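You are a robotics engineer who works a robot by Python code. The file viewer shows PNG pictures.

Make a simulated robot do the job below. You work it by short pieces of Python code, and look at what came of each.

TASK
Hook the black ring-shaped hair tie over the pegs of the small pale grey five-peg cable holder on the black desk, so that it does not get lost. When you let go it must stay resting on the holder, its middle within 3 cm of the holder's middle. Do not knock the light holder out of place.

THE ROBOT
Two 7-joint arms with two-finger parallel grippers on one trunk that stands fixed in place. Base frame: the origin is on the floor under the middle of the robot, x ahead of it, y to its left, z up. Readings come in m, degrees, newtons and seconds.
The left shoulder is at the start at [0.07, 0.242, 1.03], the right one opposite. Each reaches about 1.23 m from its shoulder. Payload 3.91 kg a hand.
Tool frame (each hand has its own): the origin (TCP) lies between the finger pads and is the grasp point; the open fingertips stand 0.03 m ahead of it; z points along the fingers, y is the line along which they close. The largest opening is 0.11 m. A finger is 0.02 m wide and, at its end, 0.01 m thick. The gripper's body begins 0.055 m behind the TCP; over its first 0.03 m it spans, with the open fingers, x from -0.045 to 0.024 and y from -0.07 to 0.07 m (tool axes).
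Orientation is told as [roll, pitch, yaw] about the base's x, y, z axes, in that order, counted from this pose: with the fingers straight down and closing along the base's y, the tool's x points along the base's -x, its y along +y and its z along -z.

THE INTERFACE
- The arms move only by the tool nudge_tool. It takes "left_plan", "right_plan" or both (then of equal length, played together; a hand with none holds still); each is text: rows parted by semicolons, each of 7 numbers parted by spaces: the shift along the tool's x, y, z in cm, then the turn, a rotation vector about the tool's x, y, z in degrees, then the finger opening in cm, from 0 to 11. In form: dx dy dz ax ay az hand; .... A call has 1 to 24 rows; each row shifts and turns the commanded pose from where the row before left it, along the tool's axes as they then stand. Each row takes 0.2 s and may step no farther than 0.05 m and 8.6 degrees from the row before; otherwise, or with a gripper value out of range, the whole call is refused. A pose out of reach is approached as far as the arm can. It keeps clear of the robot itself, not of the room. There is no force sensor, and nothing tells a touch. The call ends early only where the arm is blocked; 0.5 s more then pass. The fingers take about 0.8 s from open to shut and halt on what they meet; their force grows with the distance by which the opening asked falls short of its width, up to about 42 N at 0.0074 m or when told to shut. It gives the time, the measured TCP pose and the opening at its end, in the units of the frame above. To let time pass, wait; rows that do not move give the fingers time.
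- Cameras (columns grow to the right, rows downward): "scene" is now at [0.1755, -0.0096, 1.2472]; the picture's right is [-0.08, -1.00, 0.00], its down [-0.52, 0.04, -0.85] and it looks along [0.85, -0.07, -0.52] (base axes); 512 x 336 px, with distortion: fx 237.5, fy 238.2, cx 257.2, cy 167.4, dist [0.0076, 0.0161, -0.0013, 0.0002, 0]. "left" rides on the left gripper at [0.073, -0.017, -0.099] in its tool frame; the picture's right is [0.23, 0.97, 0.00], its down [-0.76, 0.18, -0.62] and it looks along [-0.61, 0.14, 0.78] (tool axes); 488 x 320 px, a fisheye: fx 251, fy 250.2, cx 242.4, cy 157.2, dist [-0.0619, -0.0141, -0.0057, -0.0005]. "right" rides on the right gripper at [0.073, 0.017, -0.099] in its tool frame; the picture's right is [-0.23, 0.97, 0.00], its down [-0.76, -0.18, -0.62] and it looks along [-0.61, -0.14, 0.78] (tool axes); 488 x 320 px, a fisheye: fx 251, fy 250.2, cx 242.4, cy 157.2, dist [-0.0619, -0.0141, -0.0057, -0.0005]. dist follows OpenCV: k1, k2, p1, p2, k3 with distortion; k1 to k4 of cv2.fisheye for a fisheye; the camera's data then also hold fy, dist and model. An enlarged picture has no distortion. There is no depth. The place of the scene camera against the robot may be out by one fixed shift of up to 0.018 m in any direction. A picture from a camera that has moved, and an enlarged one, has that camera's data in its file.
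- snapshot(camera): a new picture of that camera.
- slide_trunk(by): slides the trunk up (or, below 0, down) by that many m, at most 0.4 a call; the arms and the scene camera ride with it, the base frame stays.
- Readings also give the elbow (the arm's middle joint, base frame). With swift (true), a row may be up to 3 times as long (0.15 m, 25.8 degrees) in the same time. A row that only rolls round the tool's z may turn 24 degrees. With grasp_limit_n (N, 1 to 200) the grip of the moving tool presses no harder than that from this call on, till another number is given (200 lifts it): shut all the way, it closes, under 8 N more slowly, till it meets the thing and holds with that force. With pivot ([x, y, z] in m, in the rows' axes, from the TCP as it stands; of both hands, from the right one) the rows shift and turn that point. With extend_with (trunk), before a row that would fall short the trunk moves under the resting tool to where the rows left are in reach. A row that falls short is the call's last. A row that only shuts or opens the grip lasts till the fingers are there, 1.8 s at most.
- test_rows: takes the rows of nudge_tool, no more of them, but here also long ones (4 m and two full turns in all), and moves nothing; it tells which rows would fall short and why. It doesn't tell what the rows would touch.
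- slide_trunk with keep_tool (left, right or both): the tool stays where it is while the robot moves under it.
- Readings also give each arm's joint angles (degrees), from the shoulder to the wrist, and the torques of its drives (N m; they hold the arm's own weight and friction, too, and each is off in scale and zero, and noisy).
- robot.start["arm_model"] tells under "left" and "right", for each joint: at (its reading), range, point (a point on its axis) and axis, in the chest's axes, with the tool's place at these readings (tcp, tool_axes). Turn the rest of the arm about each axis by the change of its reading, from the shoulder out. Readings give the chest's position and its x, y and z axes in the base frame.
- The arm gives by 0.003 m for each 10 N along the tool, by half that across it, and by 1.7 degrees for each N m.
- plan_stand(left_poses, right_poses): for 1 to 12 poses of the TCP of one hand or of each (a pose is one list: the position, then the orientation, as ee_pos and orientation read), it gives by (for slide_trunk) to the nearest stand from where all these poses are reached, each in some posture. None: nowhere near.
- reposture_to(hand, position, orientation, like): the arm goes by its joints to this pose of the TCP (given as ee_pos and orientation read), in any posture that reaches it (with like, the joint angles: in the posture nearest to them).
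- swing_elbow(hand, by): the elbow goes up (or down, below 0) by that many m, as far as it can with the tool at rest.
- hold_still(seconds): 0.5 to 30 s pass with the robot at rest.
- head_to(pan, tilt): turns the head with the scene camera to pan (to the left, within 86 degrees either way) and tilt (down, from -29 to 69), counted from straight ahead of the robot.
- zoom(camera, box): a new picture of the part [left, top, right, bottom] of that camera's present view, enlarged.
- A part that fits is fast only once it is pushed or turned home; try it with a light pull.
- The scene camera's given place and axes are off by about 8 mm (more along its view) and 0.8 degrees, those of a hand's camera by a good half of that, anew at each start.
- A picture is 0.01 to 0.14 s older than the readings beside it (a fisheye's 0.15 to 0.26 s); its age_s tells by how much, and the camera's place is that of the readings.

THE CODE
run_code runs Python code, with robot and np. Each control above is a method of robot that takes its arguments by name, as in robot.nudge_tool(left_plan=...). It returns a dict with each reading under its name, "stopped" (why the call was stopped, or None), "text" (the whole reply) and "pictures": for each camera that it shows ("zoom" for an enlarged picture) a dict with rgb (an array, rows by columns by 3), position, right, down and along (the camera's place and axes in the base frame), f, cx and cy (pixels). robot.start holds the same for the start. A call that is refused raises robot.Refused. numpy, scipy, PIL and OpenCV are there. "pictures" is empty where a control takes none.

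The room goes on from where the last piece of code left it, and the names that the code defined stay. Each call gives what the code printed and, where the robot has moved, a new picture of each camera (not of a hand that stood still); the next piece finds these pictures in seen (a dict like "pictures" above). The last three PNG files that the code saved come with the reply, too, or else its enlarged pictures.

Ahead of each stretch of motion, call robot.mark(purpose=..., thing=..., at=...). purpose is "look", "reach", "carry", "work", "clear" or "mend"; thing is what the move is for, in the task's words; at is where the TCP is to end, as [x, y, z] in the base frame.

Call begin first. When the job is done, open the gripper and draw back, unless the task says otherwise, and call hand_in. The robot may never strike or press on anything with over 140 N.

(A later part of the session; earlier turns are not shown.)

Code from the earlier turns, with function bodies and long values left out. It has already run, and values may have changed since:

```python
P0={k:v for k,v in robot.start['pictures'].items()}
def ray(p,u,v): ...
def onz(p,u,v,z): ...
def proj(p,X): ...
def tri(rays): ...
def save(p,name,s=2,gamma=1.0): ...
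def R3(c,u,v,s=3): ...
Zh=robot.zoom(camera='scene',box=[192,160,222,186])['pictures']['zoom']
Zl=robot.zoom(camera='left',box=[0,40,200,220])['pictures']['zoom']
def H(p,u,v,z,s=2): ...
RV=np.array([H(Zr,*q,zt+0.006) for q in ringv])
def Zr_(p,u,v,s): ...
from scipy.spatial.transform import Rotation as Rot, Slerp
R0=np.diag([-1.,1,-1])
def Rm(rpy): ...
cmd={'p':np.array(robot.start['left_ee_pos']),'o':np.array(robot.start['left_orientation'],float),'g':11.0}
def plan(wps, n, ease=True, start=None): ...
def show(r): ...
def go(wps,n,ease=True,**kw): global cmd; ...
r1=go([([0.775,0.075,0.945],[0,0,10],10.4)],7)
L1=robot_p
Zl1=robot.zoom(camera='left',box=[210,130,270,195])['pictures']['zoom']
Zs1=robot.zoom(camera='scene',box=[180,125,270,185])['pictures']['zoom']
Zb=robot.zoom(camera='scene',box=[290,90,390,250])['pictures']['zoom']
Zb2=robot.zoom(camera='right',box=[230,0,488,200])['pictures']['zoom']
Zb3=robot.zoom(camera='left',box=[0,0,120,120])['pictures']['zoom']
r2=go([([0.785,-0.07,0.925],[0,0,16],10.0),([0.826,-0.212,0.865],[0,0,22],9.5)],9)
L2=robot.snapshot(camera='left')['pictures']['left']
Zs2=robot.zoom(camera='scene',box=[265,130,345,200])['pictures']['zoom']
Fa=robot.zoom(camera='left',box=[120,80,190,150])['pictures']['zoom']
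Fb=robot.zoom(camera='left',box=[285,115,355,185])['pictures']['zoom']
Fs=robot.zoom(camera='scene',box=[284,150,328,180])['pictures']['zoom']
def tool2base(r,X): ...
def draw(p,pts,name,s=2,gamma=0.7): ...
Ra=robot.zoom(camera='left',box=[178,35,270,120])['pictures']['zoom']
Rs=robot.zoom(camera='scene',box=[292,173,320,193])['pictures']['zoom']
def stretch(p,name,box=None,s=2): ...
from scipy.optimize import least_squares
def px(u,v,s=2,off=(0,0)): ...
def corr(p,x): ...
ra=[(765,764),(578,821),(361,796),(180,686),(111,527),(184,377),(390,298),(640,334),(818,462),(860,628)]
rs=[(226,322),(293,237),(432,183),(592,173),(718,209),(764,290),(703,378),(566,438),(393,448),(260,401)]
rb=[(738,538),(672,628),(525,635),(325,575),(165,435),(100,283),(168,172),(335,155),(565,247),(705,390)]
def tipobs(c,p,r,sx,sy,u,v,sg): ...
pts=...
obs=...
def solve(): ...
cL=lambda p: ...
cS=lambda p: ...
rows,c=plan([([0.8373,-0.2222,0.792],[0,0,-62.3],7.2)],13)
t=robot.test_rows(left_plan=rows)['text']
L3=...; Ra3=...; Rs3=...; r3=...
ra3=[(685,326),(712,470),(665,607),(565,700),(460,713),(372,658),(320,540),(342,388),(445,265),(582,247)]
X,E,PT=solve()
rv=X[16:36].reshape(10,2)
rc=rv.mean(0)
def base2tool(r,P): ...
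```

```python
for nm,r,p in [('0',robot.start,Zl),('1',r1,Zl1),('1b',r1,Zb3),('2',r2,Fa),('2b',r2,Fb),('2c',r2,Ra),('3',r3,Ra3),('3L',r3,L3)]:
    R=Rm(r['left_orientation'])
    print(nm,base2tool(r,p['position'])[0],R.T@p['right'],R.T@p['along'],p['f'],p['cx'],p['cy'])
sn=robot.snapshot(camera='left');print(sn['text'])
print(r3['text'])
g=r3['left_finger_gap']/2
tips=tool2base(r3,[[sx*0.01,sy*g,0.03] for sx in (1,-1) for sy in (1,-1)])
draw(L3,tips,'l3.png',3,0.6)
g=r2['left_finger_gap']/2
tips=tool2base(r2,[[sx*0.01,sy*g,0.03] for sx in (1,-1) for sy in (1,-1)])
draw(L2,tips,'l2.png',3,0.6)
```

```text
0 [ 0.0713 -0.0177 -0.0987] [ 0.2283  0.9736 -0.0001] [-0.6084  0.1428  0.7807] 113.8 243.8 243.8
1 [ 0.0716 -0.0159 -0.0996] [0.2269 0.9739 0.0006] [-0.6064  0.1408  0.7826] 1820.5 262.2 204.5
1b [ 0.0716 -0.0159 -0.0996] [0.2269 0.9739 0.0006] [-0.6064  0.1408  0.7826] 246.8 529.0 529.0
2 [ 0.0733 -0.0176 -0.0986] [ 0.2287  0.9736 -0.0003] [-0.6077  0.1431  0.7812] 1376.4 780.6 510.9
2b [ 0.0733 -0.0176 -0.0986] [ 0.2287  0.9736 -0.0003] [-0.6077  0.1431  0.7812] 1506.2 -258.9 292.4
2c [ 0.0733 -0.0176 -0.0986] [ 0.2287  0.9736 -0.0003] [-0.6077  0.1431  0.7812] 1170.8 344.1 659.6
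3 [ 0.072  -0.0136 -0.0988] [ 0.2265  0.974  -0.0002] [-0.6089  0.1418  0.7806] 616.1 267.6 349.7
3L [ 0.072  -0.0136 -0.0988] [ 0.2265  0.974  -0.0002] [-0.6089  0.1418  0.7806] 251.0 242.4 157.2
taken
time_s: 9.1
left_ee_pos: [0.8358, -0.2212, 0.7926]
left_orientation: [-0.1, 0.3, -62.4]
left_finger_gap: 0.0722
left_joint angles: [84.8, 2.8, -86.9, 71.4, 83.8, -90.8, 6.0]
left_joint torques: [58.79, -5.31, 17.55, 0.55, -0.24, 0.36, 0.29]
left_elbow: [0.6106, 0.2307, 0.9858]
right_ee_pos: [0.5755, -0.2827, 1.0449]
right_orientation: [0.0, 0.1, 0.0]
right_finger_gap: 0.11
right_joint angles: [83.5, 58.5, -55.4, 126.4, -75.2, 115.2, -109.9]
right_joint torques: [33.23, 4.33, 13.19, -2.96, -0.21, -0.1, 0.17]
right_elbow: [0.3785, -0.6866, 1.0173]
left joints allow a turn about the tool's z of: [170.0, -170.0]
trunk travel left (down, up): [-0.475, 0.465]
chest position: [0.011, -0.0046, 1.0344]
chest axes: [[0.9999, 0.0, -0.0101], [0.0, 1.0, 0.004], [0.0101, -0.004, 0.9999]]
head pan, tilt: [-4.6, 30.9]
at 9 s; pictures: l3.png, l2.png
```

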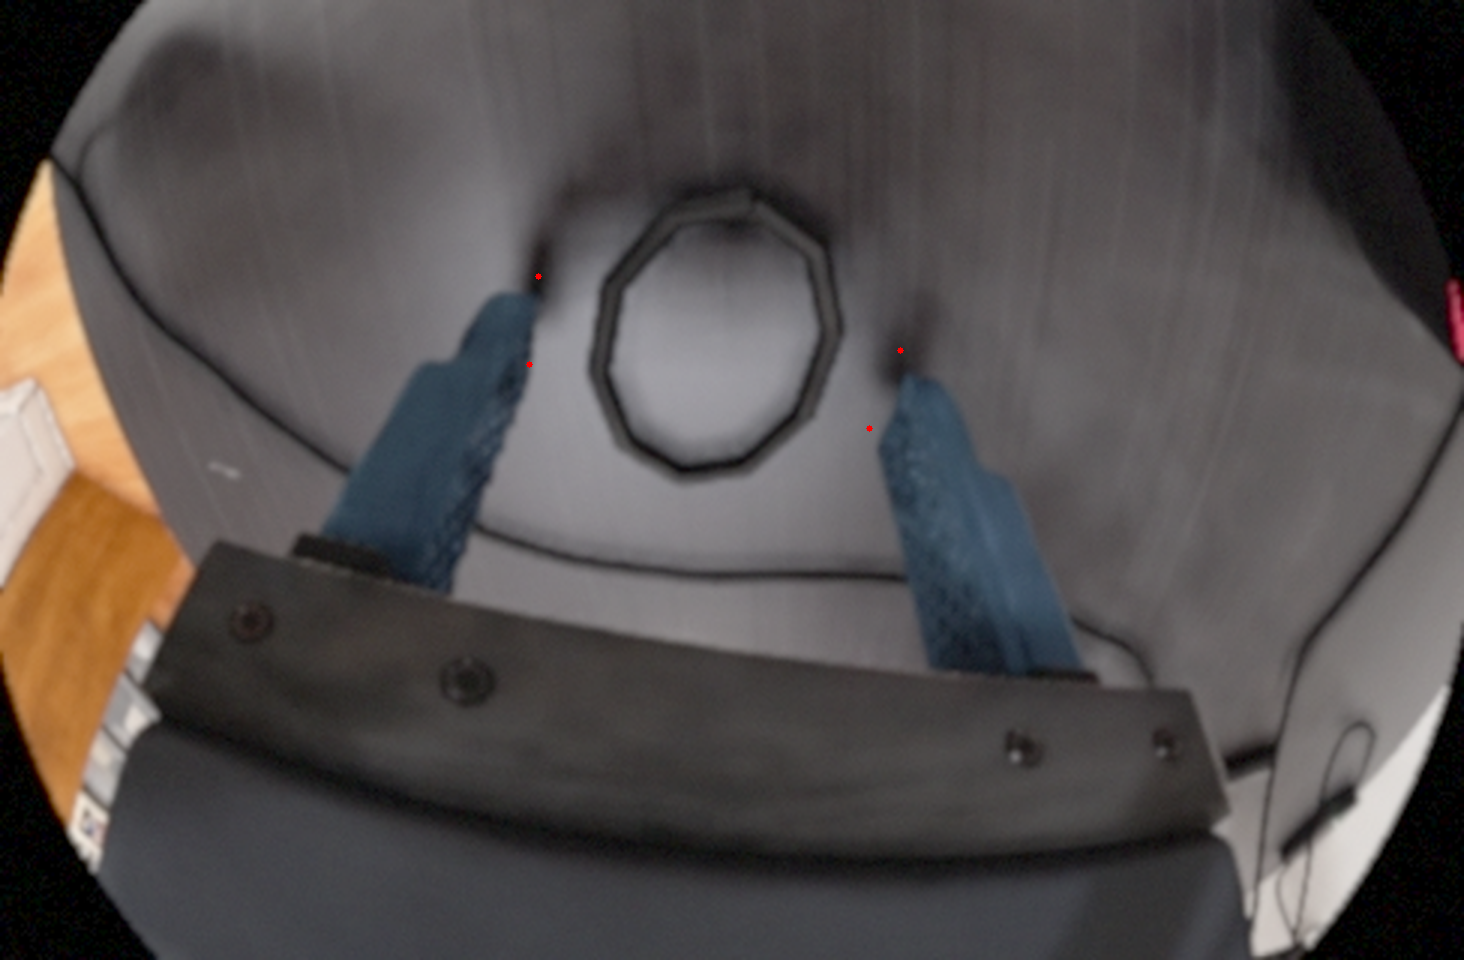

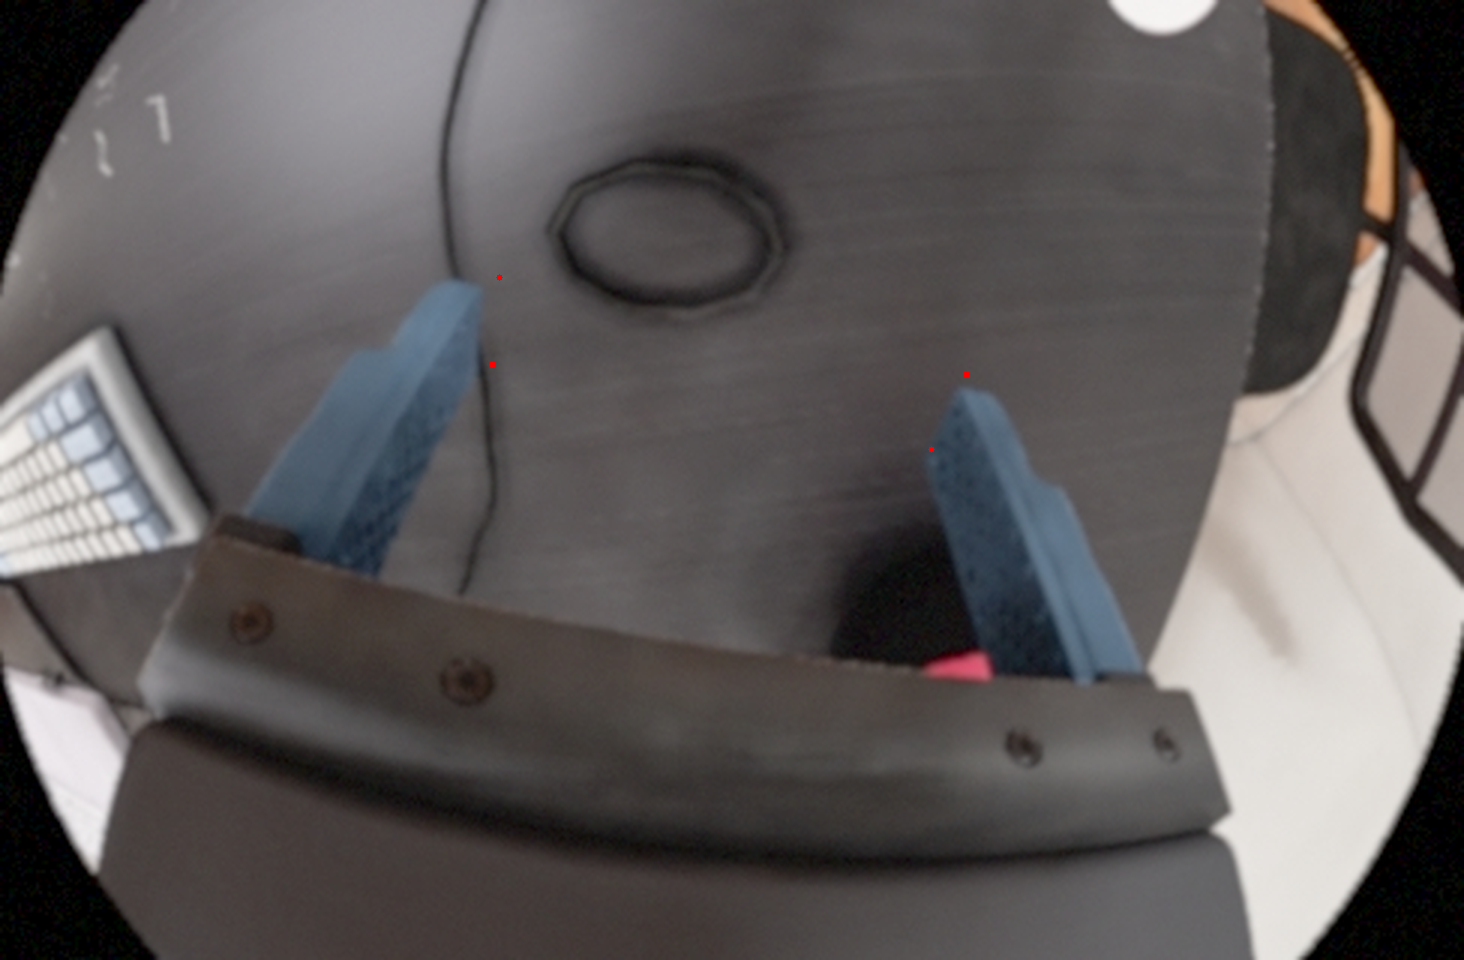

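```python
CN=np.array([0.073,-0.017,-0.099])
def ortho(A):
    U,_,Vt=np.linalg.svd(A);return U@Vt
stops=[dict(r=robot.start,cam=P0['left'],cp=None),dict(r=r1,cam=L1,cp=np.array([0.775,0.075,0.945])),dict(r=r2,cam=L2,cp=np.array([0.826,-0.212,0.865])),dict(r=r3,cam=L3,cp=np.array([0.8373,-0.2222,0.792]))]
AN=ortho(sum(Rm(s['r']['left_orientation']).T@np.stack([s['cam'][k] for k in ('right','down','along')],1) for s in stops))
def prior(s):
    A=ortho(np.stack([s['cam'][k] for k in ('right','down','along')],1));Rc=A@AN.T
    R=ortho(Rc+Rm(s['r']['left_orientation']))
    ps=[s['cam']['position']-Rc@CN,np.array(s['r']['left_ee_pos'])]+([s['cp']] if s['cp'] is not None else [])
    return np.mean(ps,0),R,ps
for s in stops: print(prior(s)[2])
def stop_of(p):
    return int(np.argmin([np.linalg.norm(p['position']-s['cam']['position']) for s in stops]))
def solve2(verbose=True):
    keys=list(pts);ns=len(stops);pr=[prior(s) for s in stops]
    spos=[]
    for c,p,*_ in obs:
        if c=='S' and not any(np.allclose(p['position'],q) for q in spos): spos.append(p['position'])
    o1=36+3*len(keys);o2=o1+6*ns
    x0=np.r_[np.zeros(15),0.755,rv.ravel(),np.array([pts[k] for k in keys]).ravel(),np.zeros(6*ns+6*len(spos))]
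    def pose(x,i):
        d=x[o1+6*i:o1+6*i+6];return pr[i][0]+d[:3],Rot.from_rotvec(d[3:]).as_matrix()@pr[i][1]
    def cam(x,c,p):
        if c=='L':
            t,R=pose(x,stop_of(p));q=dict(p);q['position']=t+R@CN;q['right'],q['down'],q['along']=(R@AN).T
            return corr(q,x[:6])
        j=[k for k,q in enumerate(spos) if np.allclose(p['position'],q)]
        return corr(p,x[6:12]+(x[o2+6*j[0]:o2+6*j[0]+6] if j else 0))
    def getX(x,key):
        rv=np.c_[x[16:36].reshape(10,2),np.full(10,x[15])]
        if key[0]=='r': return rv[key[1]]
        if key[0]=='rc': return rv.mean(0)-[0,0,.002]
        if key[0]=='t':
            r,sx,sy=key[1:];i=[k for k,s in enumerate(stops) if s['r'] is r][0];t,R=pose(x,i)
            return t+R@np.array([sx*(0.01+x[12]),sy*(r['left_finger_gap']/2+x[13]),0.03+x[14]])
        i=keys.index(key[1]);return x[36+3*i:39+3*i]
    def res(x,raw=False):
        out=[];cache={}
        for c,p,key,uv,sg in obs:
            if id(p) not in cache: cache[id(p)]=cam(x,c,p)
            q=cache[id(p)];X=getX(x,key)
            e=(proj(q,X)[0]-uv)/p['f']*abs((X-q['position'])@q['along'])
            out+=list(e if raw else e/sg)
        if raw: return np.array(out).reshape(-1,2)
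        out+=list(x[:3]/.003)+list(x[3:6]/.006)+list(x[6:9]/.012)+list(x[9:12]/.012)+[x[12]/.001,x[13]/.001,x[14]/.0005]
        out+=list((x[o1:o2].reshape(-1,6)/[.0008,.0008,.0008,.002,.002,.002]).ravel())+list((x[o2:].reshape(-1,6)/[.001,.001,.001,.001,.001,.001]).ravel())
        return np.array(out)
    s=least_squares(res,x0,x_scale=0.001);C=np.linalg.inv(s.jac.T@s.jac);x=s.x
    print('cost',2*s.cost,len(s.fun)-len(x));print('L',x[:3],np.degrees(x[3:6]),'S',x[6:9],np.degrees(x[9:12]),'tip',x[12:15],'ring top z',x[15],'+-',C[15,15]**.5)
    for i,k in enumerate(keys): print(k,x[36+3*i:39+3*i],np.sqrt(np.diag(C)[36+3*i:39+3*i]))
    for o,e in zip(obs,res(x,True)):
        if np.abs(e).max()>.0008: print(o[0],o[2][0],o[2][-2:] if o[2][0]=='t' else o[2][1:],e*1000)
    return x,{k:x[36+3*i:39+3*i] for i,k in enumerate(keys)},(lambda i:pose(x,i)),(lambda c,p:cam(x,c,p))
X,PT,pose,camf=solve2()
rv=X[16:36].reshape(10,2);t,R=pose(3);print('tool',t,'ring',rv.mean(0))
RT=(np.c_[rv,np.full(10,X[15])]-t)@R;print(RT,RT.mean(0))
```

```text
[array([0.7753, 0.281 , 0.9794]), array([0.7735, 0.2816, 0.9797])]
[array([0.7752, 0.0755, 0.9449]), array([0.7741, 0.0743, 0.9445]), array([0.775, 0.075, 0.945])]
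[array([ 0.8262, -0.2112,  0.8656]), array([ 0.8263, -0.2106,  0.866 ]), array([ 0.826, -0.212,  0.865])]
[array([ 0.8393, -0.2207,  0.7925]), array([ 0.8358, -0.2212,  0.7926]), array([ 0.8373, -0.2222,  0.792 ])]
cost 24.999075157897114 115
L [ 0.0011 -0.0026  0.0005] [ 0.2064  0.2472 -0.3758] S [-0.0053  0.0131 -0.0133] [ 0.0336 -0.6308  0.5334] tip [-0.0002  0.0008 -0.0001] ring top z 0.7541884244969068 +- 0.0009328456696430925
p1 [0.8973 0.1283 0.7606] [0.0037 0.0017 0.0045]
p5 [0.9585 0.152  0.76  ] [0.0057 0.0024 0.0055]
bnl [0.8868 0.1357 0.7538] [0.0034 0.0017 0.0043]
bnr [0.8959 0.1158 0.753 ] [0.0036 0.0016 0.0045]
bfl [0.9597 0.1645 0.7553] [0.0057 0.0025 0.0055]
purple [ 0.861  -0.0447  0.9325] [0.0022 0.0011 0.0014]
L r (2,) [-1.4017  1.0575]
L r (7,) [ 1.2338 -0.4319]
L r (8,) [-0.8931 -0.6989]
L rc () [0.0806 2.1458]
L p ('purple',) [0.4444 1.7435]
tool [ 0.8375 -0.2216  0.7928] ring [ 0.8366 -0.2224]
[[ 0.0269  0.0129  0.0387]
 [ 0.0101  0.0214  0.0386]
 [-0.0107  0.0217  0.0385]
 [-0.0281  0.013   0.0384]
 [-0.0343 -0.0011  0.0384]
 [-0.0279 -0.015   0.0385]
 [-0.0108 -0.024   0.0386]
 [ 0.0102 -0.0241  0.0386]
 [ 0.0272 -0.0152  0.0387]
 [ 0.0332 -0.001   0.0387]] [-0.0004 -0.0011  0.0386]
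at 9 s; pictures: none, as the robot has not moved
```

```python
Rc=Rm(cmd['o']);tgt=cmd['p']+Rc@np.array([-0.0004,-0.0011,0.0128]);print(tgt)
robot.mark(purpose='reach',thing='black hair tie',at=[round(float(v),4) for v in tgt])
rows,c=plan([(tgt,cmd['o'],6.5)],3)
r4=robot.nudge_tool(left_plan=rows+'; 0 0 0 0 0 0 6.3; 0 0 0 0 0 0 4.3',grasp_limit_n=8);cmd=c;cmd['g']=4.3;show(r4)
L4=robot.snapshot(camera='left')['pictures']['left']
Ra4=robot.zoom(camera='left',box=[150,40,330,220])['pictures']['zoom'];save(Ra4,'ra4.png',2,0.7)
Rs4=robot.zoom(camera='scene',box=[284,166,328,196])['pictures']['zoom'];save(Rs4,'rs4.png',2,0.6)
```

```text
[ 0.8365 -0.2231  0.7792]
{'stopped': None, 'time_s': 11.3, 'left_ee_pos': [0.8362, -0.2228, 0.7805], 'left_orientation': [0.1, 0.1, -62.5], 'left_finger_gap': 0.051, 'left_joint angles': [84.0, 2.8, -87.1, 71.6, 83.0, -90.2, 6.2], 'left_joint torques': [57.72, -5.57, 18.03, -0.73, -0.1, 0.34, 0.36], 'left_elbow': [0.6094, 0.2311, 0.9806], 'chest position': [0.011, -0.0046, 1.0344]}
at 11 s; pictures: scene, left, ra4.png, rs4.png
```

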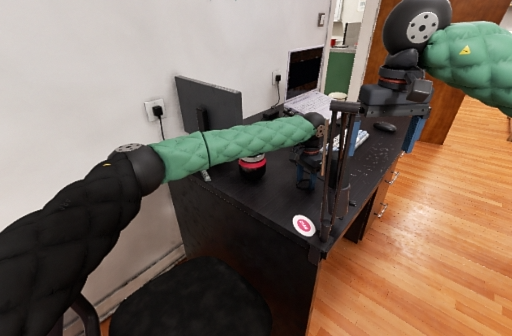

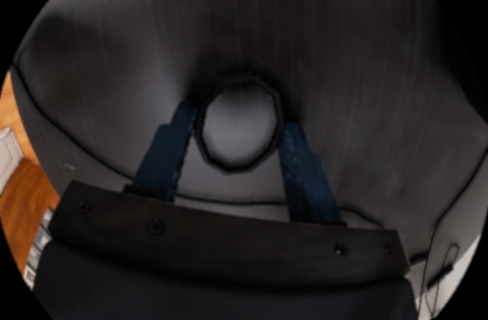

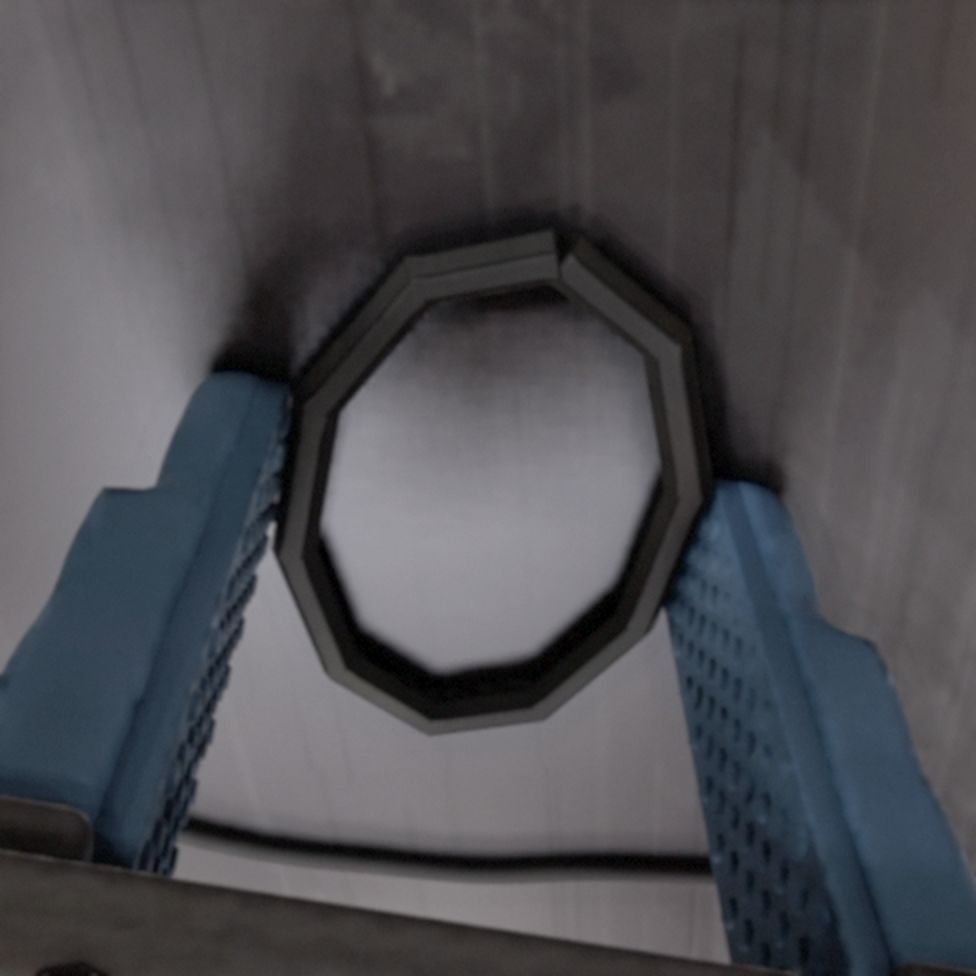

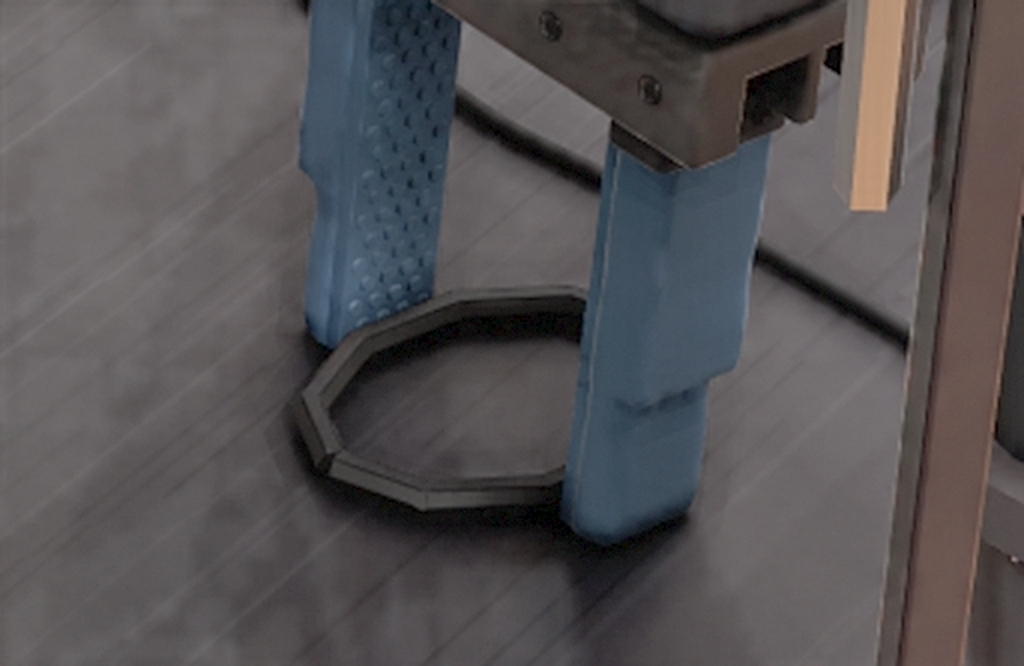

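```python
def toolcam(p):
    q=dict(p);q['position']=CN.copy();q['right'],q['down'],q['along']=AN.T
    return corr(q,X[:6])
ang=np.radians(36*np.arange(1,11));RM=np.c_[0.0338*np.cos(ang),0.024*np.sin(ang),np.full(10,-0.0023)]
def ringpose(p,uv,idx=range(10)):
    q=toolcam(p);idx=list(idx)
    f=lambda x:((proj(q,RM[idx]@Rot.from_rotvec(x[3:]).as_matrix().T+x[:3])-np.array([px(*a) for a in uv]))).ravel()
    s=least_squares(f,[0,0,0.028,0,0,0],x_scale=[.001]*3+[.02]*3)
    print('ring in tool',s.x[:3],np.degrees(s.x[3:]),'rms px',np.sqrt(np.mean(s.fun**2)));return s.x
ringpose(Ra3,ra3)
ra4=[(663,353),(688,501),(638,632),(540,713),(433,726),(342,671),(292,556),(316,408),(420,290),(560,272)]
ringpose(Ra4,ra4)
print('monitor base',H(camf('S',Zs1),368,432,0.751),'stand',H(camf('S',Zs1),325,315,0.762),H(camf('S',Zs1),370,300,0.762))
print('blue pen',[H(camf('S',Zs1),675,130,z) for z in (0.9,0.92,0.94)])
carry=[([0.832,-0.215,0.815],[0,0,-60],4.3),([0.795,-0.14,0.875],[0,0,-38],4.3),([0.78,-0.04,0.895],[0,0,-12],4.3),([0.835,0.08,0.88],[0,0,11],4.3),([0.93,0.141,0.83],[0,0,21.3],4.3)]
rows,c=plan(carry,20);print(rows)
print(robot.test_rows(left_plan=rows)['text'])
```

```text
ring in tool [-0.0011 -0.001   0.0422] [-0.3643 -1.2762 -0.1095] rms px 1.244089892281999
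ring in tool [-0.0015  0.0001  0.0282] [-2.6718 -0.5653  0.151 ] rms px 0.8513979444261905
monitor base [1.0211 0.1257 0.751 ] stand [1.0959 0.1478 0.762 ] [1.1069 0.131  0.762 ]
blue pen [array([0.9486, 0.0042, 0.9   ]), array([0.9035, 0.0037, 0.92  ]), array([0.8585, 0.0032, 0.94  ])]
0.1940 -0.0122 -1.2872 0.0000 0.0000 -0.4638 4.3000; 0.4380 -0.0046 -1.5768 0.0000 0.0000 -1.1001 4.3000; 0.7863 -0.0029 -1.5494 0.0000 0.0000 -1.9870 4.3000; 1.5582 0.0082 -1.6375 0.0000 0.0000 -3.9889 4.3000; 2.2737 0.2371 -1.6169 0.0000 0.0000 -5.9475 4.3000; 2.5605 0.7606 -1.3762 0.0000 0.0000 -7.0956 4.3000; 2.2434 1.4365 -0.9512 0.0000 0.0000 -7.1929 4.3000; 2.1998 2.1190 -0.8206 0.0000 0.0000 -8.1814 4.3000; 1.8446 2.7001 -0.5926 0.0000 0.0000 -8.3999 4.3000; 1.0748 2.9570 -0.1665 0.0000 0.0000 -7.3100 4.3000; -0.0861 3.2499 0.1629 0.0000 0.0000 -6.5375 4.3000; -1.1427 3.2163 0.3444 0.0000 0.0000 -5.9757 4.3000; -1.7785 2.7278 0.4588 0.0000 0.0000 -5.0718 4.3000; -1.9269 1.9903 0.5078 0.0000 0.0000 -3.9151 4.3000; -1.9599 1.3733 0.6664 0.0000 0.0000 -3.0278 4.3000; -2.1033 0.9666 0.9004 0.0000 0.0000 -2.5237 4.3000; -2.0644 0.5912 0.9913 0.0000 0.0000 -1.9664 4.3000; -1.8762 0.2880 0.9634 0.0000 0.0000 -1.4200 4.3000; -1.5757 0.0783 0.8434 0.0000 0.0000 -0.9386 4.3000; -1.1946 -0.0349 0.6560 0.0000 0.0000 -0.5563 4.3000
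every row is in reach
at 11 s; pictures: scene
```

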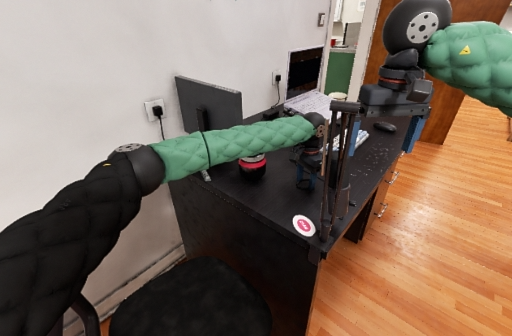

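```python
robot.mark(purpose='carry',thing='black hair tie to the cable holder',at=[0.94,0.145,0.79])
r5=go(carry,20)
L5=robot.snapshot(camera='left')['pictures']['left']
Ra5=robot.zoom(camera='left',box=[160,25,320,185])['pictures']['zoom'];save(Ra5,'ra5.png',2,0.7)
Rs5=robot.zoom(camera='scene',box=[178,146,238,188])['pictures']['zoom'];save(Rs5,'rs5.png',2,0.7)
```

```text
{'stopped': None, 'time_s': 15.9, 'left_ee_pos': [0.9311, 0.141, 0.8321], 'left_orientation': [0.2, -0.2, 21.1], 'left_finger_gap': 0.051, 'left_joint angles': [84.4, 30.1, -81.7, 77.7, 83.6, -93.9, 68.0], 'left_joint torques': [57.62, -2.74, 19.11, -0.26, -0.27, 0.43, 0.5], 'left_elbow': [0.554, 0.481, 0.9994], 'chest position': [0.01, -0.002, 1.0398]}
at 16 s; pictures: scene, left, ra5.png, rs5.png
```

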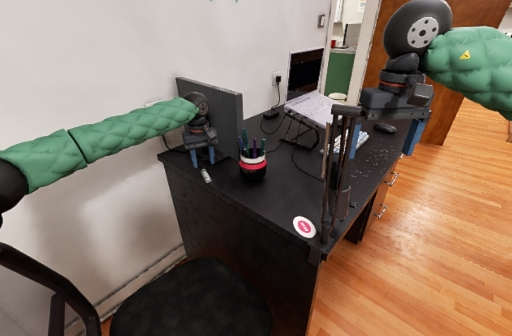

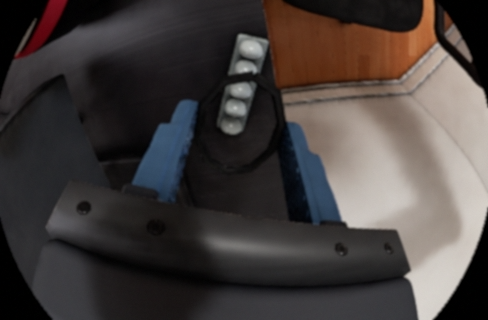

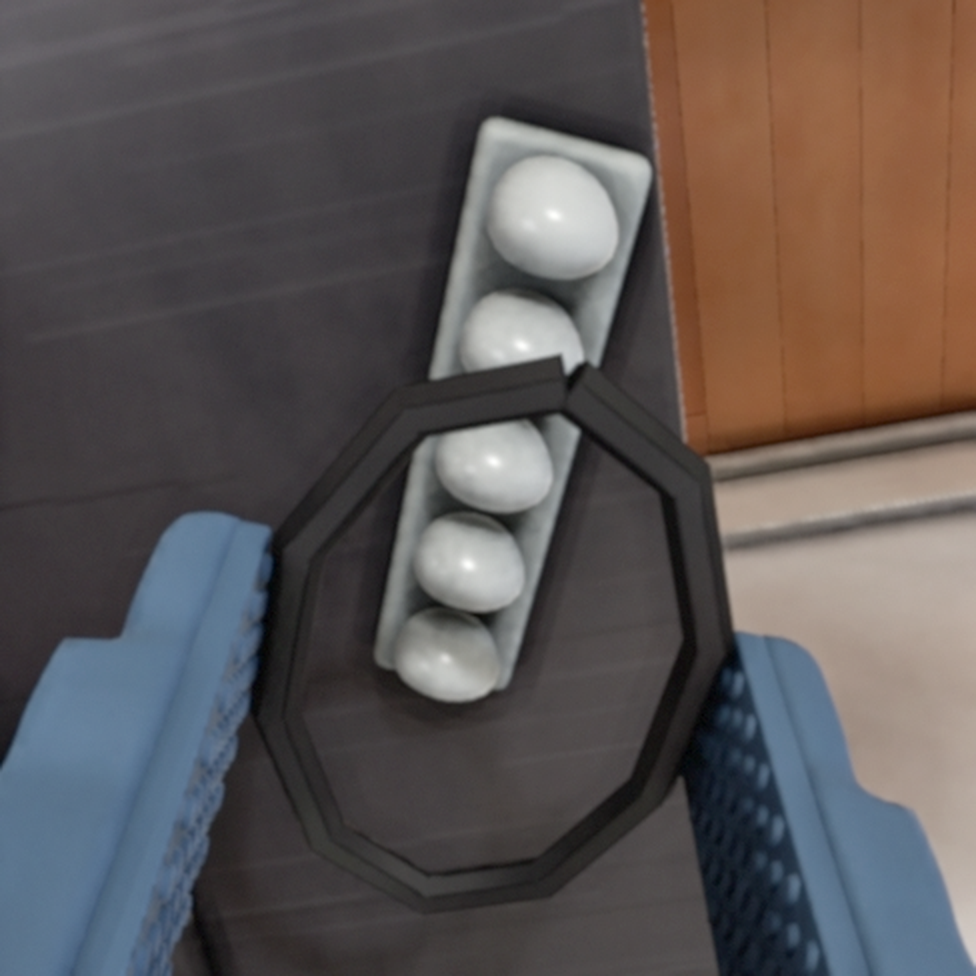

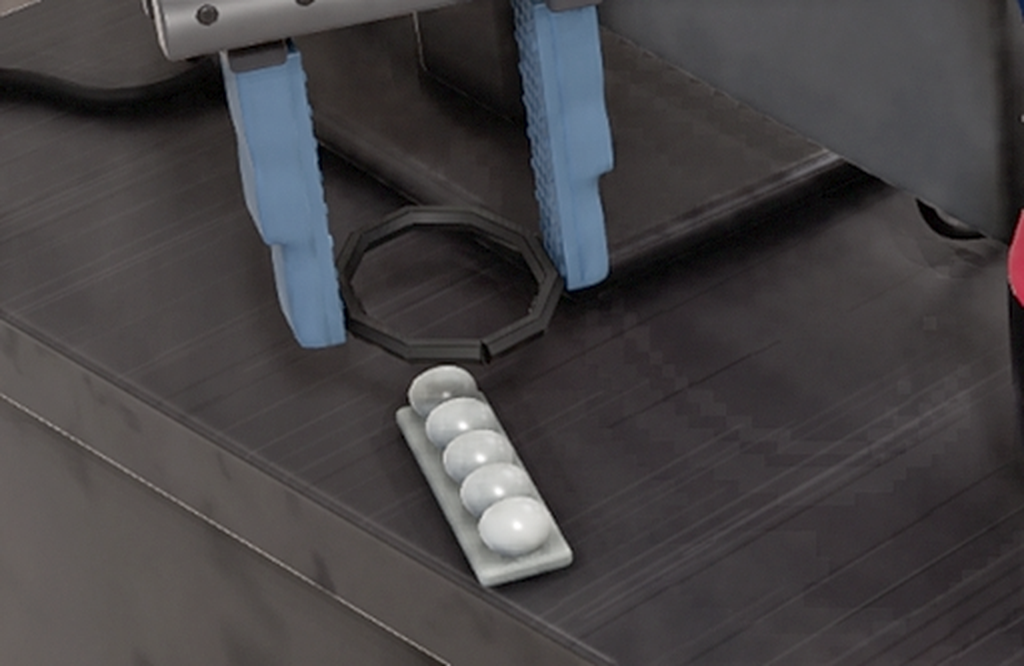

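```python
stops.append(dict(r=r5,cam=L5,cp=cmd['p'].copy()))
for k,a,b in [('p1',(514,525),(553,217)),('p5',(443,393),(448,655)),('bnl',(481,577),(654,161)),('bnr',(574,552),(486,118)),('bfl',(395,412),(507,692))]:
    obs+=[('S',Rs5,('p',k),px(*a),.0007),('L',Ra5,('p',k),px(*b),.0005)]
tipobs('S',Rs5,r5,1,1,346,343,.0006);tipobs('S',Rs5,r5,1,-1,567,290,.0006)
tipobs('L',Ra5,r5,1,-1,272,528,.0004);tipobs('L',Ra5,r5,1,1,736,632,.0004)
X,PT,pose,camf=solve2()
print(prior(stops[4])[2],pose(4)[0])
sil=[(camf('L',Ra5),0,[(553,156),(488,213),(619,225),(560,279),(503,174),(602,177),(604,262),(508,260)]),
     (camf('L',Ra5),4,[(445,607),(452,702),(396,652),(500,660)]),
     (camf('L',Ra5),3,[(466,513),(474,612),(414,560),(525,568)]),
     (camf('L',Ra5),2,[(498,513),(436,460),(553,470)]),
     (camf('L',Ra5),1,[(520,290),(460,345)]),
     (camf('L',Zl1),0,[(506,226),(423,298),(590,305),(510,370)]),
     (camf('L',Zl1),4,[(484,842),(408,790),(557,792)]),
     (camf('S',Zh),0,[(545,387),(483,440),(599,430),(540,481)]),
     (camf('S',Zh),4,[(428,177),(370,226)])]
def hres(x):
    cx,cy,cz,yaw,pit,a,b,c=x;R=Rot.from_euler('z',yaw).as_matrix();out=[]
    for p,i,uvs in sil:
        C=np.array([cx,cy,cz])+R[:,0]*pit*(i-2)
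        for q in uvs:
            o,d=Zr_(p,*q,2);o=(R.T@(o-C))/[a,b,c];d=(R.T@d)/[a,b,c];d/=np.linalg.norm(d)
            out.append((np.linalg.norm(np.cross(o,d))-1)*7)
    return out
s=least_squares(hres,[*((PT['p1']+PT['p5'])/2),0.37,0.0164,0.0065,0.008,0.007],x_scale=[.001]*3+[.02]+[.001]*4);HX=s.x
print('holder',HX[:3],np.degrees(HX[3]),HX[4:],'rms mm',np.sqrt(np.mean(s.fun**2)))
RH=Rot.from_euler('z',HX[3]).as_matrix()
for k in ('bnl','bnr','bfl'): print(k,RH.T@(PT[k]-HX[:3]))
ra5=[(681,490),(705,647),(653,792),(543,880),(428,884),(328,840),(277,718),(300,560),(410,418),(565,400)]
RP=ringpose(Ra5,ra5)
Ra5b=robot.zoom(camera='left',box=[185,62,300,185])['pictures']['zoom']
im=np.clip(Ra5b['rgb']/110.,0,1)**0.8*255;save(im.astype(np.uint8),'ra5b.png',2)
```

```text
cost 31.128780957994824 143
L [ 0.0011 -0.0023  0.0012] [ 0.37    0.2286 -0.4077] S [-0.0059  0.012  -0.0113] [-0.079  -0.5679  0.4529] tip [-0.0003  0.0007 -0.0001] ring top z 0.7542268313042035 +- 0.0009080209146327886
p1 [0.897  0.1275 0.7597] [0.001  0.0007 0.0013]
p5 [0.9562 0.1506 0.7602] [0.0014 0.0009 0.0016]
bnl [0.8859 0.1348 0.7534] [0.0009 0.0007 0.0013]
bnr [0.8939 0.1148 0.7536] [0.001  0.0007 0.0013]
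bfl [0.9599 0.1639 0.7534] [0.0014 0.0009 0.0016]
purple [ 0.8612 -0.0448  0.9318] [0.0022 0.001  0.0013]
L r (2,) [-1.4817  1.1179]
L r (7,) [ 1.3211 -0.2277]
L r (8,) [-0.8876 -0.5141]
L rc () [-0.0181  2.1176]
L p ('purple',) [0.3547 1.8165]
[array([0.9324, 0.1418, 0.8316]), array([0.9311, 0.141 , 0.8321]), array([0.93 , 0.141, 0.83 ])] [0.9315 0.1417 0.8317]
holder [0.9269 0.1391 0.7595] 21.284570822085662 [0.0159 0.0069 0.0081 0.0069] rms mm 0.17800632598368624
bnl [-0.0397  0.0109 -0.0061]
bnr [-0.0395 -0.0107 -0.0059]
bfl [ 0.0398  0.0111 -0.0061]
ring in tool [-0.0021  0.0001  0.03  ] [-0.4218  1.086  -0.0582] rms px 1.7258102029972806
at 16 s; pictures: ra5b.png
```

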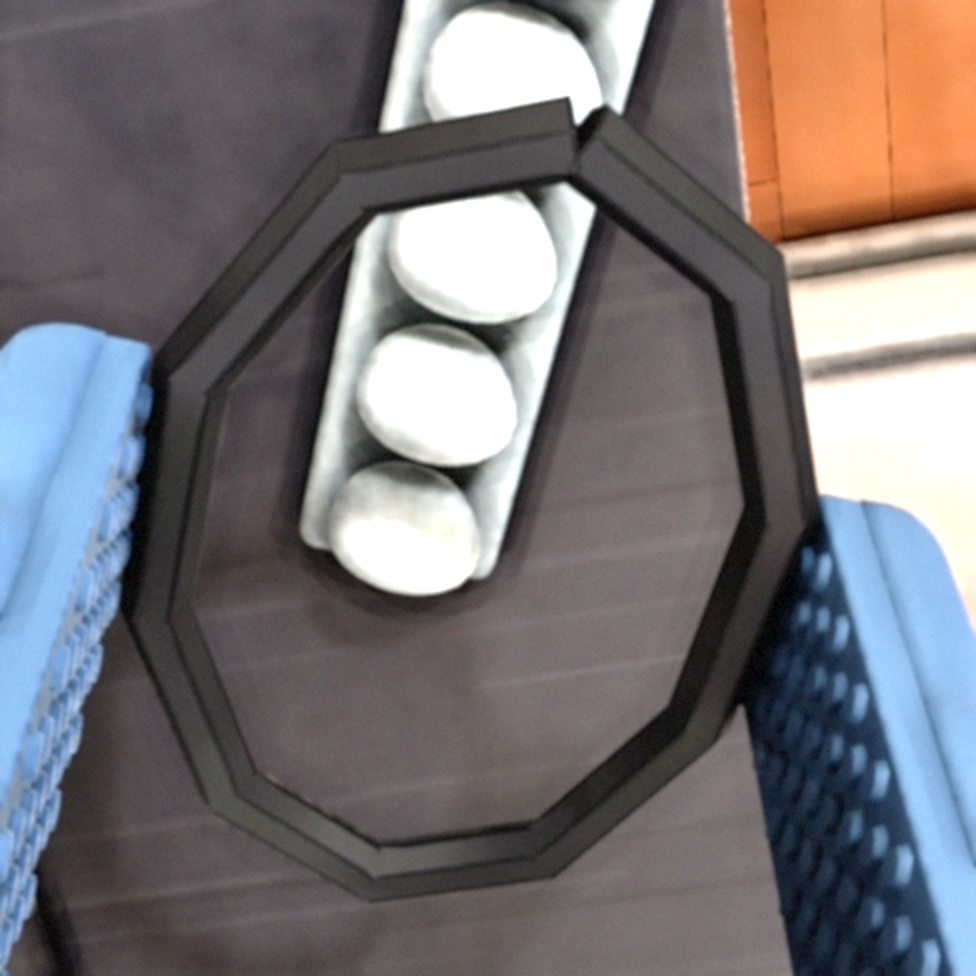

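```python
ra5b=[(752,290),(784,520),(700,729),(541,847),(376,863),(228,790),(150,620),(188,390),(356,192),(577,157)]
RP=ringpose(Ra5b,ra5b)
ringpose(Ra4,ra4)
# clearance model in the holder frame (origin: middle peg centre)
V=RM*[1,1,0];CL=np.concatenate([V[i]+np.linspace(0,1,30)[:,None]*(V[(i+1)%10]-V[i]) for i in range(10)])
u,w=np.meshgrid(np.linspace(0,np.pi,40),np.linspace(0,2*np.pi,80));ES=np.c_[(np.sin(u)*np.cos(w)).ravel(),(np.sin(u)*np.sin(w)).ravel(),np.cos(u).ravel()]*HX[5:8]
from scipy.spatial import cKDTree
trees=[cKDTree(ES+[HX[4]*(i-2),0,0]) for i in range(5)]
def clear(P):
    d=[t.query(P)[0].min() for t in trees]
    q=np.abs(P-[0,0,-0.008])-[0.04,0.011,0.002];d.append(np.linalg.norm(np.maximum(q,0),axis=1).min());d.append((P[:,2]+0.010).min())
    return np.array(d)-0.0026
for s_ in (0.009,0.010,0.011,0.012,0.014):
    best=None
    for ph in np.arange(4,16,0.5):
        Pp=CL@Rot.from_euler('y',ph,degrees=True).as_matrix().T
        for h in np.arange(0.010,-0.003,-0.0002):
            if clear(Pp+[s_,0,h]).min()<0: break
        if best is None or h<best[0]: best=(h,ph,clear(Pp+[s_,0,h]))
    print(s_,best[0],best[1],best[2]*1000)
```

```text
ring in tool [-0.0007 -0.0002  0.0279] [0.4488 2.5598 0.3976] rms px 1.7123018463159523
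ring in tool [-0.0019  0.0002  0.0288] [-2.6003 -0.4138  0.1409] rms px 0.8513979444261893
0.009 0.0017999999999999787 7.0 [-0.0942  0.0718 10.8029 11.3573  0.2233  1.3647  5.0808]
0.01 0.0015999999999999782 9.0 [ 1.42   -0.0948 10.4282 11.7915  1.3154  0.2147  3.7125]
0.011 0.0017999999999999787 10.0 [ 2.765  -0.1435 10.1325 12.11    2.2039  0.0477  3.3307]
0.012 0.0019999999999999792 11.0 [ 4.1179 -0.0063  9.8556 12.124   3.0763 -0.0873  2.9507]
0.014 0.0017999999999999787 12.5 [ 6.2588 -0.1174  9.1565 12.1355  4.9618 -0.0847  1.8843]
at 16 s; pictures: none, as the robot has not moved
```

```python
ringT=np.array([-0.0013,0,0.0285])
ofin=np.array([0,9.5,21.3])
cfin=HX[:3]+RH@np.array([0.0105,0,0.0017])
off=pose(4)[0]-cmd['p'];print('offset',off)
tfin=cfin-Rm(ofin)@ringT-off*0.6
print(cfin,tfin)
robot.mark(purpose='carry',thing='black hair tie over the holder pegs',at=[round(float(v),4) for v in tfin])
r6=go([(tfin+[0,0,0.010],ofin,4.3)],5)
L6=robot.snapshot(camera='left')['pictures']['left']
Ra6=robot.zoom(camera='left',box=[175,35,320,185])['pictures']['zoom']
Rs6=robot.zoom(camera='scene',box=[188,160,224,186])['pictures']['zoom']
save(Ra6,'ra6.png',2,0.55);save(Rs6,'rs6.png',2,0.6)
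```

```text
offset [0.0015 0.0007 0.0017]
[0.9366 0.1429 0.7612] [0.9389 0.1437 0.7885]
{'stopped': None, 'time_s': 17.2, 'left_ee_pos': [0.9388, 0.1432, 0.8004], 'left_orientation': [0.3, 9.3, 21.5], 'left_finger_gap': 0.051, 'left_joint angles': [81.9, 27.7, -80.3, 70.5, 89.2, -97.0, 64.1], 'left_joint torques': [59.66, -0.97, 17.74, 0.7, 0.01, 0.3, 0.43], 'left_elbow': [0.5613, 0.4622, 0.977], 'chest position': [0.0103, -0.0021, 1.0398]}
at 17 s; pictures: scene, left, ra6.png, rs6.png
```

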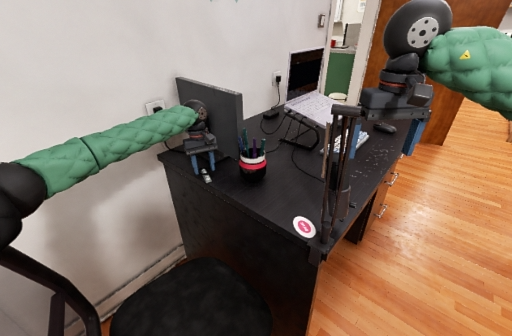

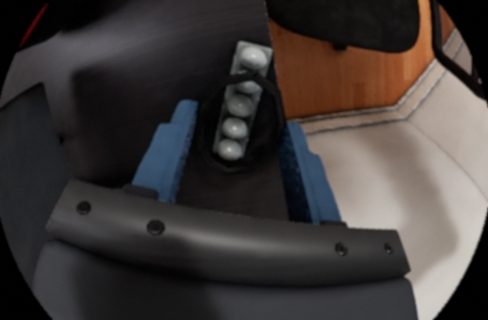

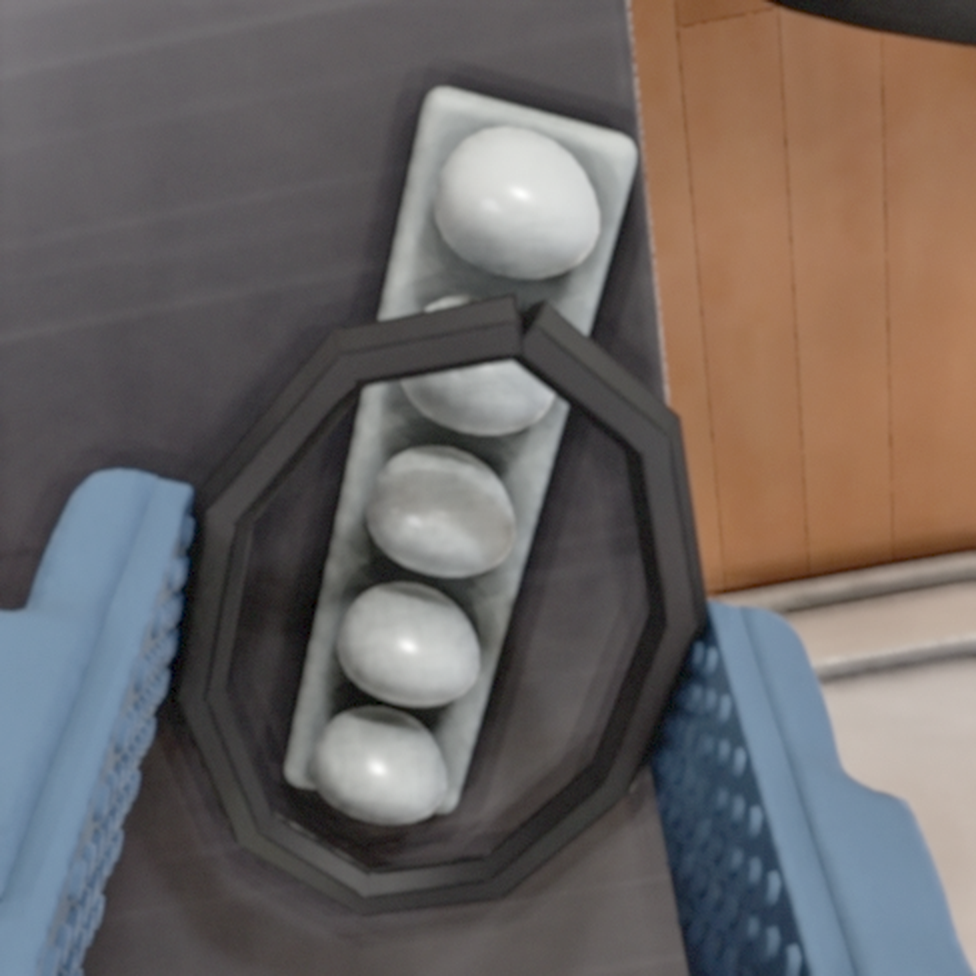

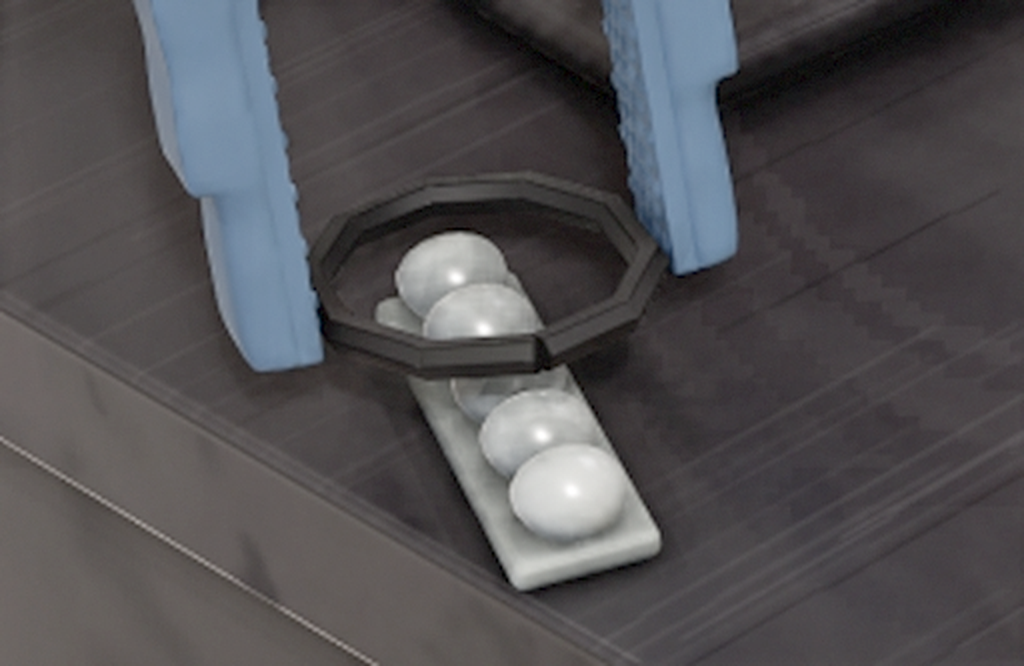

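```python
def baseL(p):
    return corr(p,X[:6])
def silres(p,items,hx=None):
    hx=HX if hx is None else hx
    R=Rot.from_euler('z',hx[3]).as_matrix();out=[]
    for i,uvs in items:
        C=hx[:3]+R[:,0]*hx[4]*(i-2)
        for q in uvs:
            o,d=Zr_(p,*q,2);o=(R.T@(o-C))/hx[5:8];d=(R.T@d)/hx[5:8];d/=np.linalg.norm(d)
            out.append((np.linalg.norm(np.cross(o,d))-1)*7/0.15)
    return out
def ringrel(pl,sl,rl,ps,ss,rs_,tilt=9.5):
    pl=baseL(pl);ps=corr(ps,X[6:12])
    def f(x):
        a=corr(pl,x[6:12]);b=corr(ps,x[12:18])
        P=(RM*[1,1,1])@(Rot.from_euler('xyz',x[3:6]).as_matrix()@R0).T+x[:3];P=P@RH.T+HX[:3]
        out=silres(a,sl)+silres(b,ss)
        for c,rr,sg in ((a,rl,.0003),(b,rs_,.0005)):
            for i,q in rr.items(): out+=list((proj(c,P[i])[0]-px(*q))/c['f']*((P[i]-c['position'])@c['along'])/sg)
        out+=list(x[6:9]/.0015)+list(x[9:12]/.002)+list(x[12:15]/.002)+list(x[15:18]/.002)
        return out
    s=least_squares(f,np.r_[0.01,0,0.01,0,np.radians(tilt),0,np.zeros(12)],x_scale=0.001)
    print('ring rel holder',s.x[:3],np.degrees(s.x[3:6]),'cost',2*s.cost,len(s.fun)-18,'sd',np.sqrt(np.diag(np.linalg.inv(s.jac.T@s.jac)))[:3],s.x[6:9],s.x[12:15])
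    return s.x[:6]
sl=[(0,[(512,126),(435,198),(601,212),(527,280)]),(2,[(436,445),(366,505),(516,520),(450,578)]),(3,[(402,582),(337,640),(482,655),(418,707)]),(4,[(372,705),(313,762),(449,777),(388,825)])]
rl=dict(enumerate([(655,440),(682,625),(617,785),(495,873),(368,884),(256,826),(196,700),(222,519),(349,366),(522,342)]))
ss=[(0,[(570,443),(509,497),(626,488),(565,539)]),(4,[(452,231),(395,281)])]
rs_=dict(enumerate([(421,341),(335,310),(318,262),(350,216),(432,183),(528,176),(612,199),(647,246),(622,298),(540,335)]))
rel=ringrel(Ra6,sl,rl,Rs6,ss,rs_)
Pp=CL@Rot.from_euler('xyz',rel[3:]).as_matrix().T
for s_ in (0.010,0.0105,0.011):
  for h in (0.004,0.003,0.0025,0.002,0.0015): print(s_,h,clear(Pp+[s_,0,h])*1000)
```

```text
ring rel holder [0.0094 0.0004 0.0143] [ 1.4382 10.4602 -0.1357] cost 140.0693244433262 56 sd [0.0002 0.0001 0.0003] [ 0.0021  0.0007 -0.0034] [-0.0007 -0.0008  0.0011]
0.01 0.004 [ 3.8222  2.2563 11.1016 11.7185  0.787   1.643   5.2635]
0.01 0.003 [ 3.0776  1.4269 10.7839 11.7137  0.9976  0.6516  4.2635]
0.01 0.0025 [ 2.7136  1.0395 10.647  11.7248  1.1196  0.155   3.7635]
0.01 0.002 [ 2.3595  0.6382 10.5091 11.7504  1.2887 -0.3401  3.2635]
0.01 0.0015 [ 2.0324  0.2587 10.3844 11.7877  1.4557 -0.8342  2.7635]
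0.0105 0.004 [ 4.1467  2.0241 10.9102 11.9485  1.2256  1.707   5.2635]
0.0105 0.003 [ 3.4202  1.186  10.5807 11.9424  1.4264  0.7144  4.2635]
0.0105 0.0025 [ 3.0662  0.7686 10.4396 11.95    1.5481  0.2188  3.7635]
0.0105 0.002 [ 2.7356  0.3767 10.3023 11.9747  1.7119 -0.275   3.2635]
0.0105 0.0015 [ 2.3978 -0.025  10.1739 12.0165  1.8728 -0.7729  2.7635]
0.011 0.004 [ 4.4917  1.8139 10.7243 12.1818  1.6777  1.7707  5.2635]
0.011 0.003 [ 3.773   0.9549 10.3814 12.1487  1.8671  0.7779  4.2635]
0.011 0.0025 [ 3.4396  0.5413 10.2357 12.1171  1.99    0.2833  3.7635]
0.011 0.002 [ 3.1036  0.1169 10.0988 12.1024  2.1343 -0.2133  3.2635]
0.011 0.0015 [ 2.7833 -0.2773  9.9657 12.1004  2.3012 -0.7102  2.7635]
at 17 s; pictures: none, as the robot has not moved
```

```python
tgt=cmd['p']+RH@np.array([0.0012,-0.0004,-0.0114])
r7=go([(tgt,cmd['o'],4.3)],4)
L7=robot.snapshot(camera='left')['pictures']['left']
Ra7=robot.zoom(camera='left',box=[175,35,320,185])['pictures']['zoom']
Rs7=robot.zoom(camera='scene',box=[188,160,224,186])['pictures']['zoom']
save(Ra7,'ra7.png',2,0.55);save(Rs7,'rs7.png',2,0.6)
```

```text
{'stopped': None, 'time_s': 18.7, 'left_ee_pos': [0.9407, 0.144, 0.7885], 'left_orientation': [0.1, 9.1, 21.5], 'left_finger_gap': 0.051, 'left_joint angles': [81.3, 27.6, -80.4, 70.1, 88.6, -96.3, 63.7], 'left_joint torques': [58.53, -1.93, 17.98, 1.13, -0.04, 0.29, 0.41], 'left_elbow': [0.5596, 0.4597, 0.9719], 'chest position': [0.01, -0.0021, 1.0398]}
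at 19 s; pictures: scene, left, ra7.png, rs7.png
```

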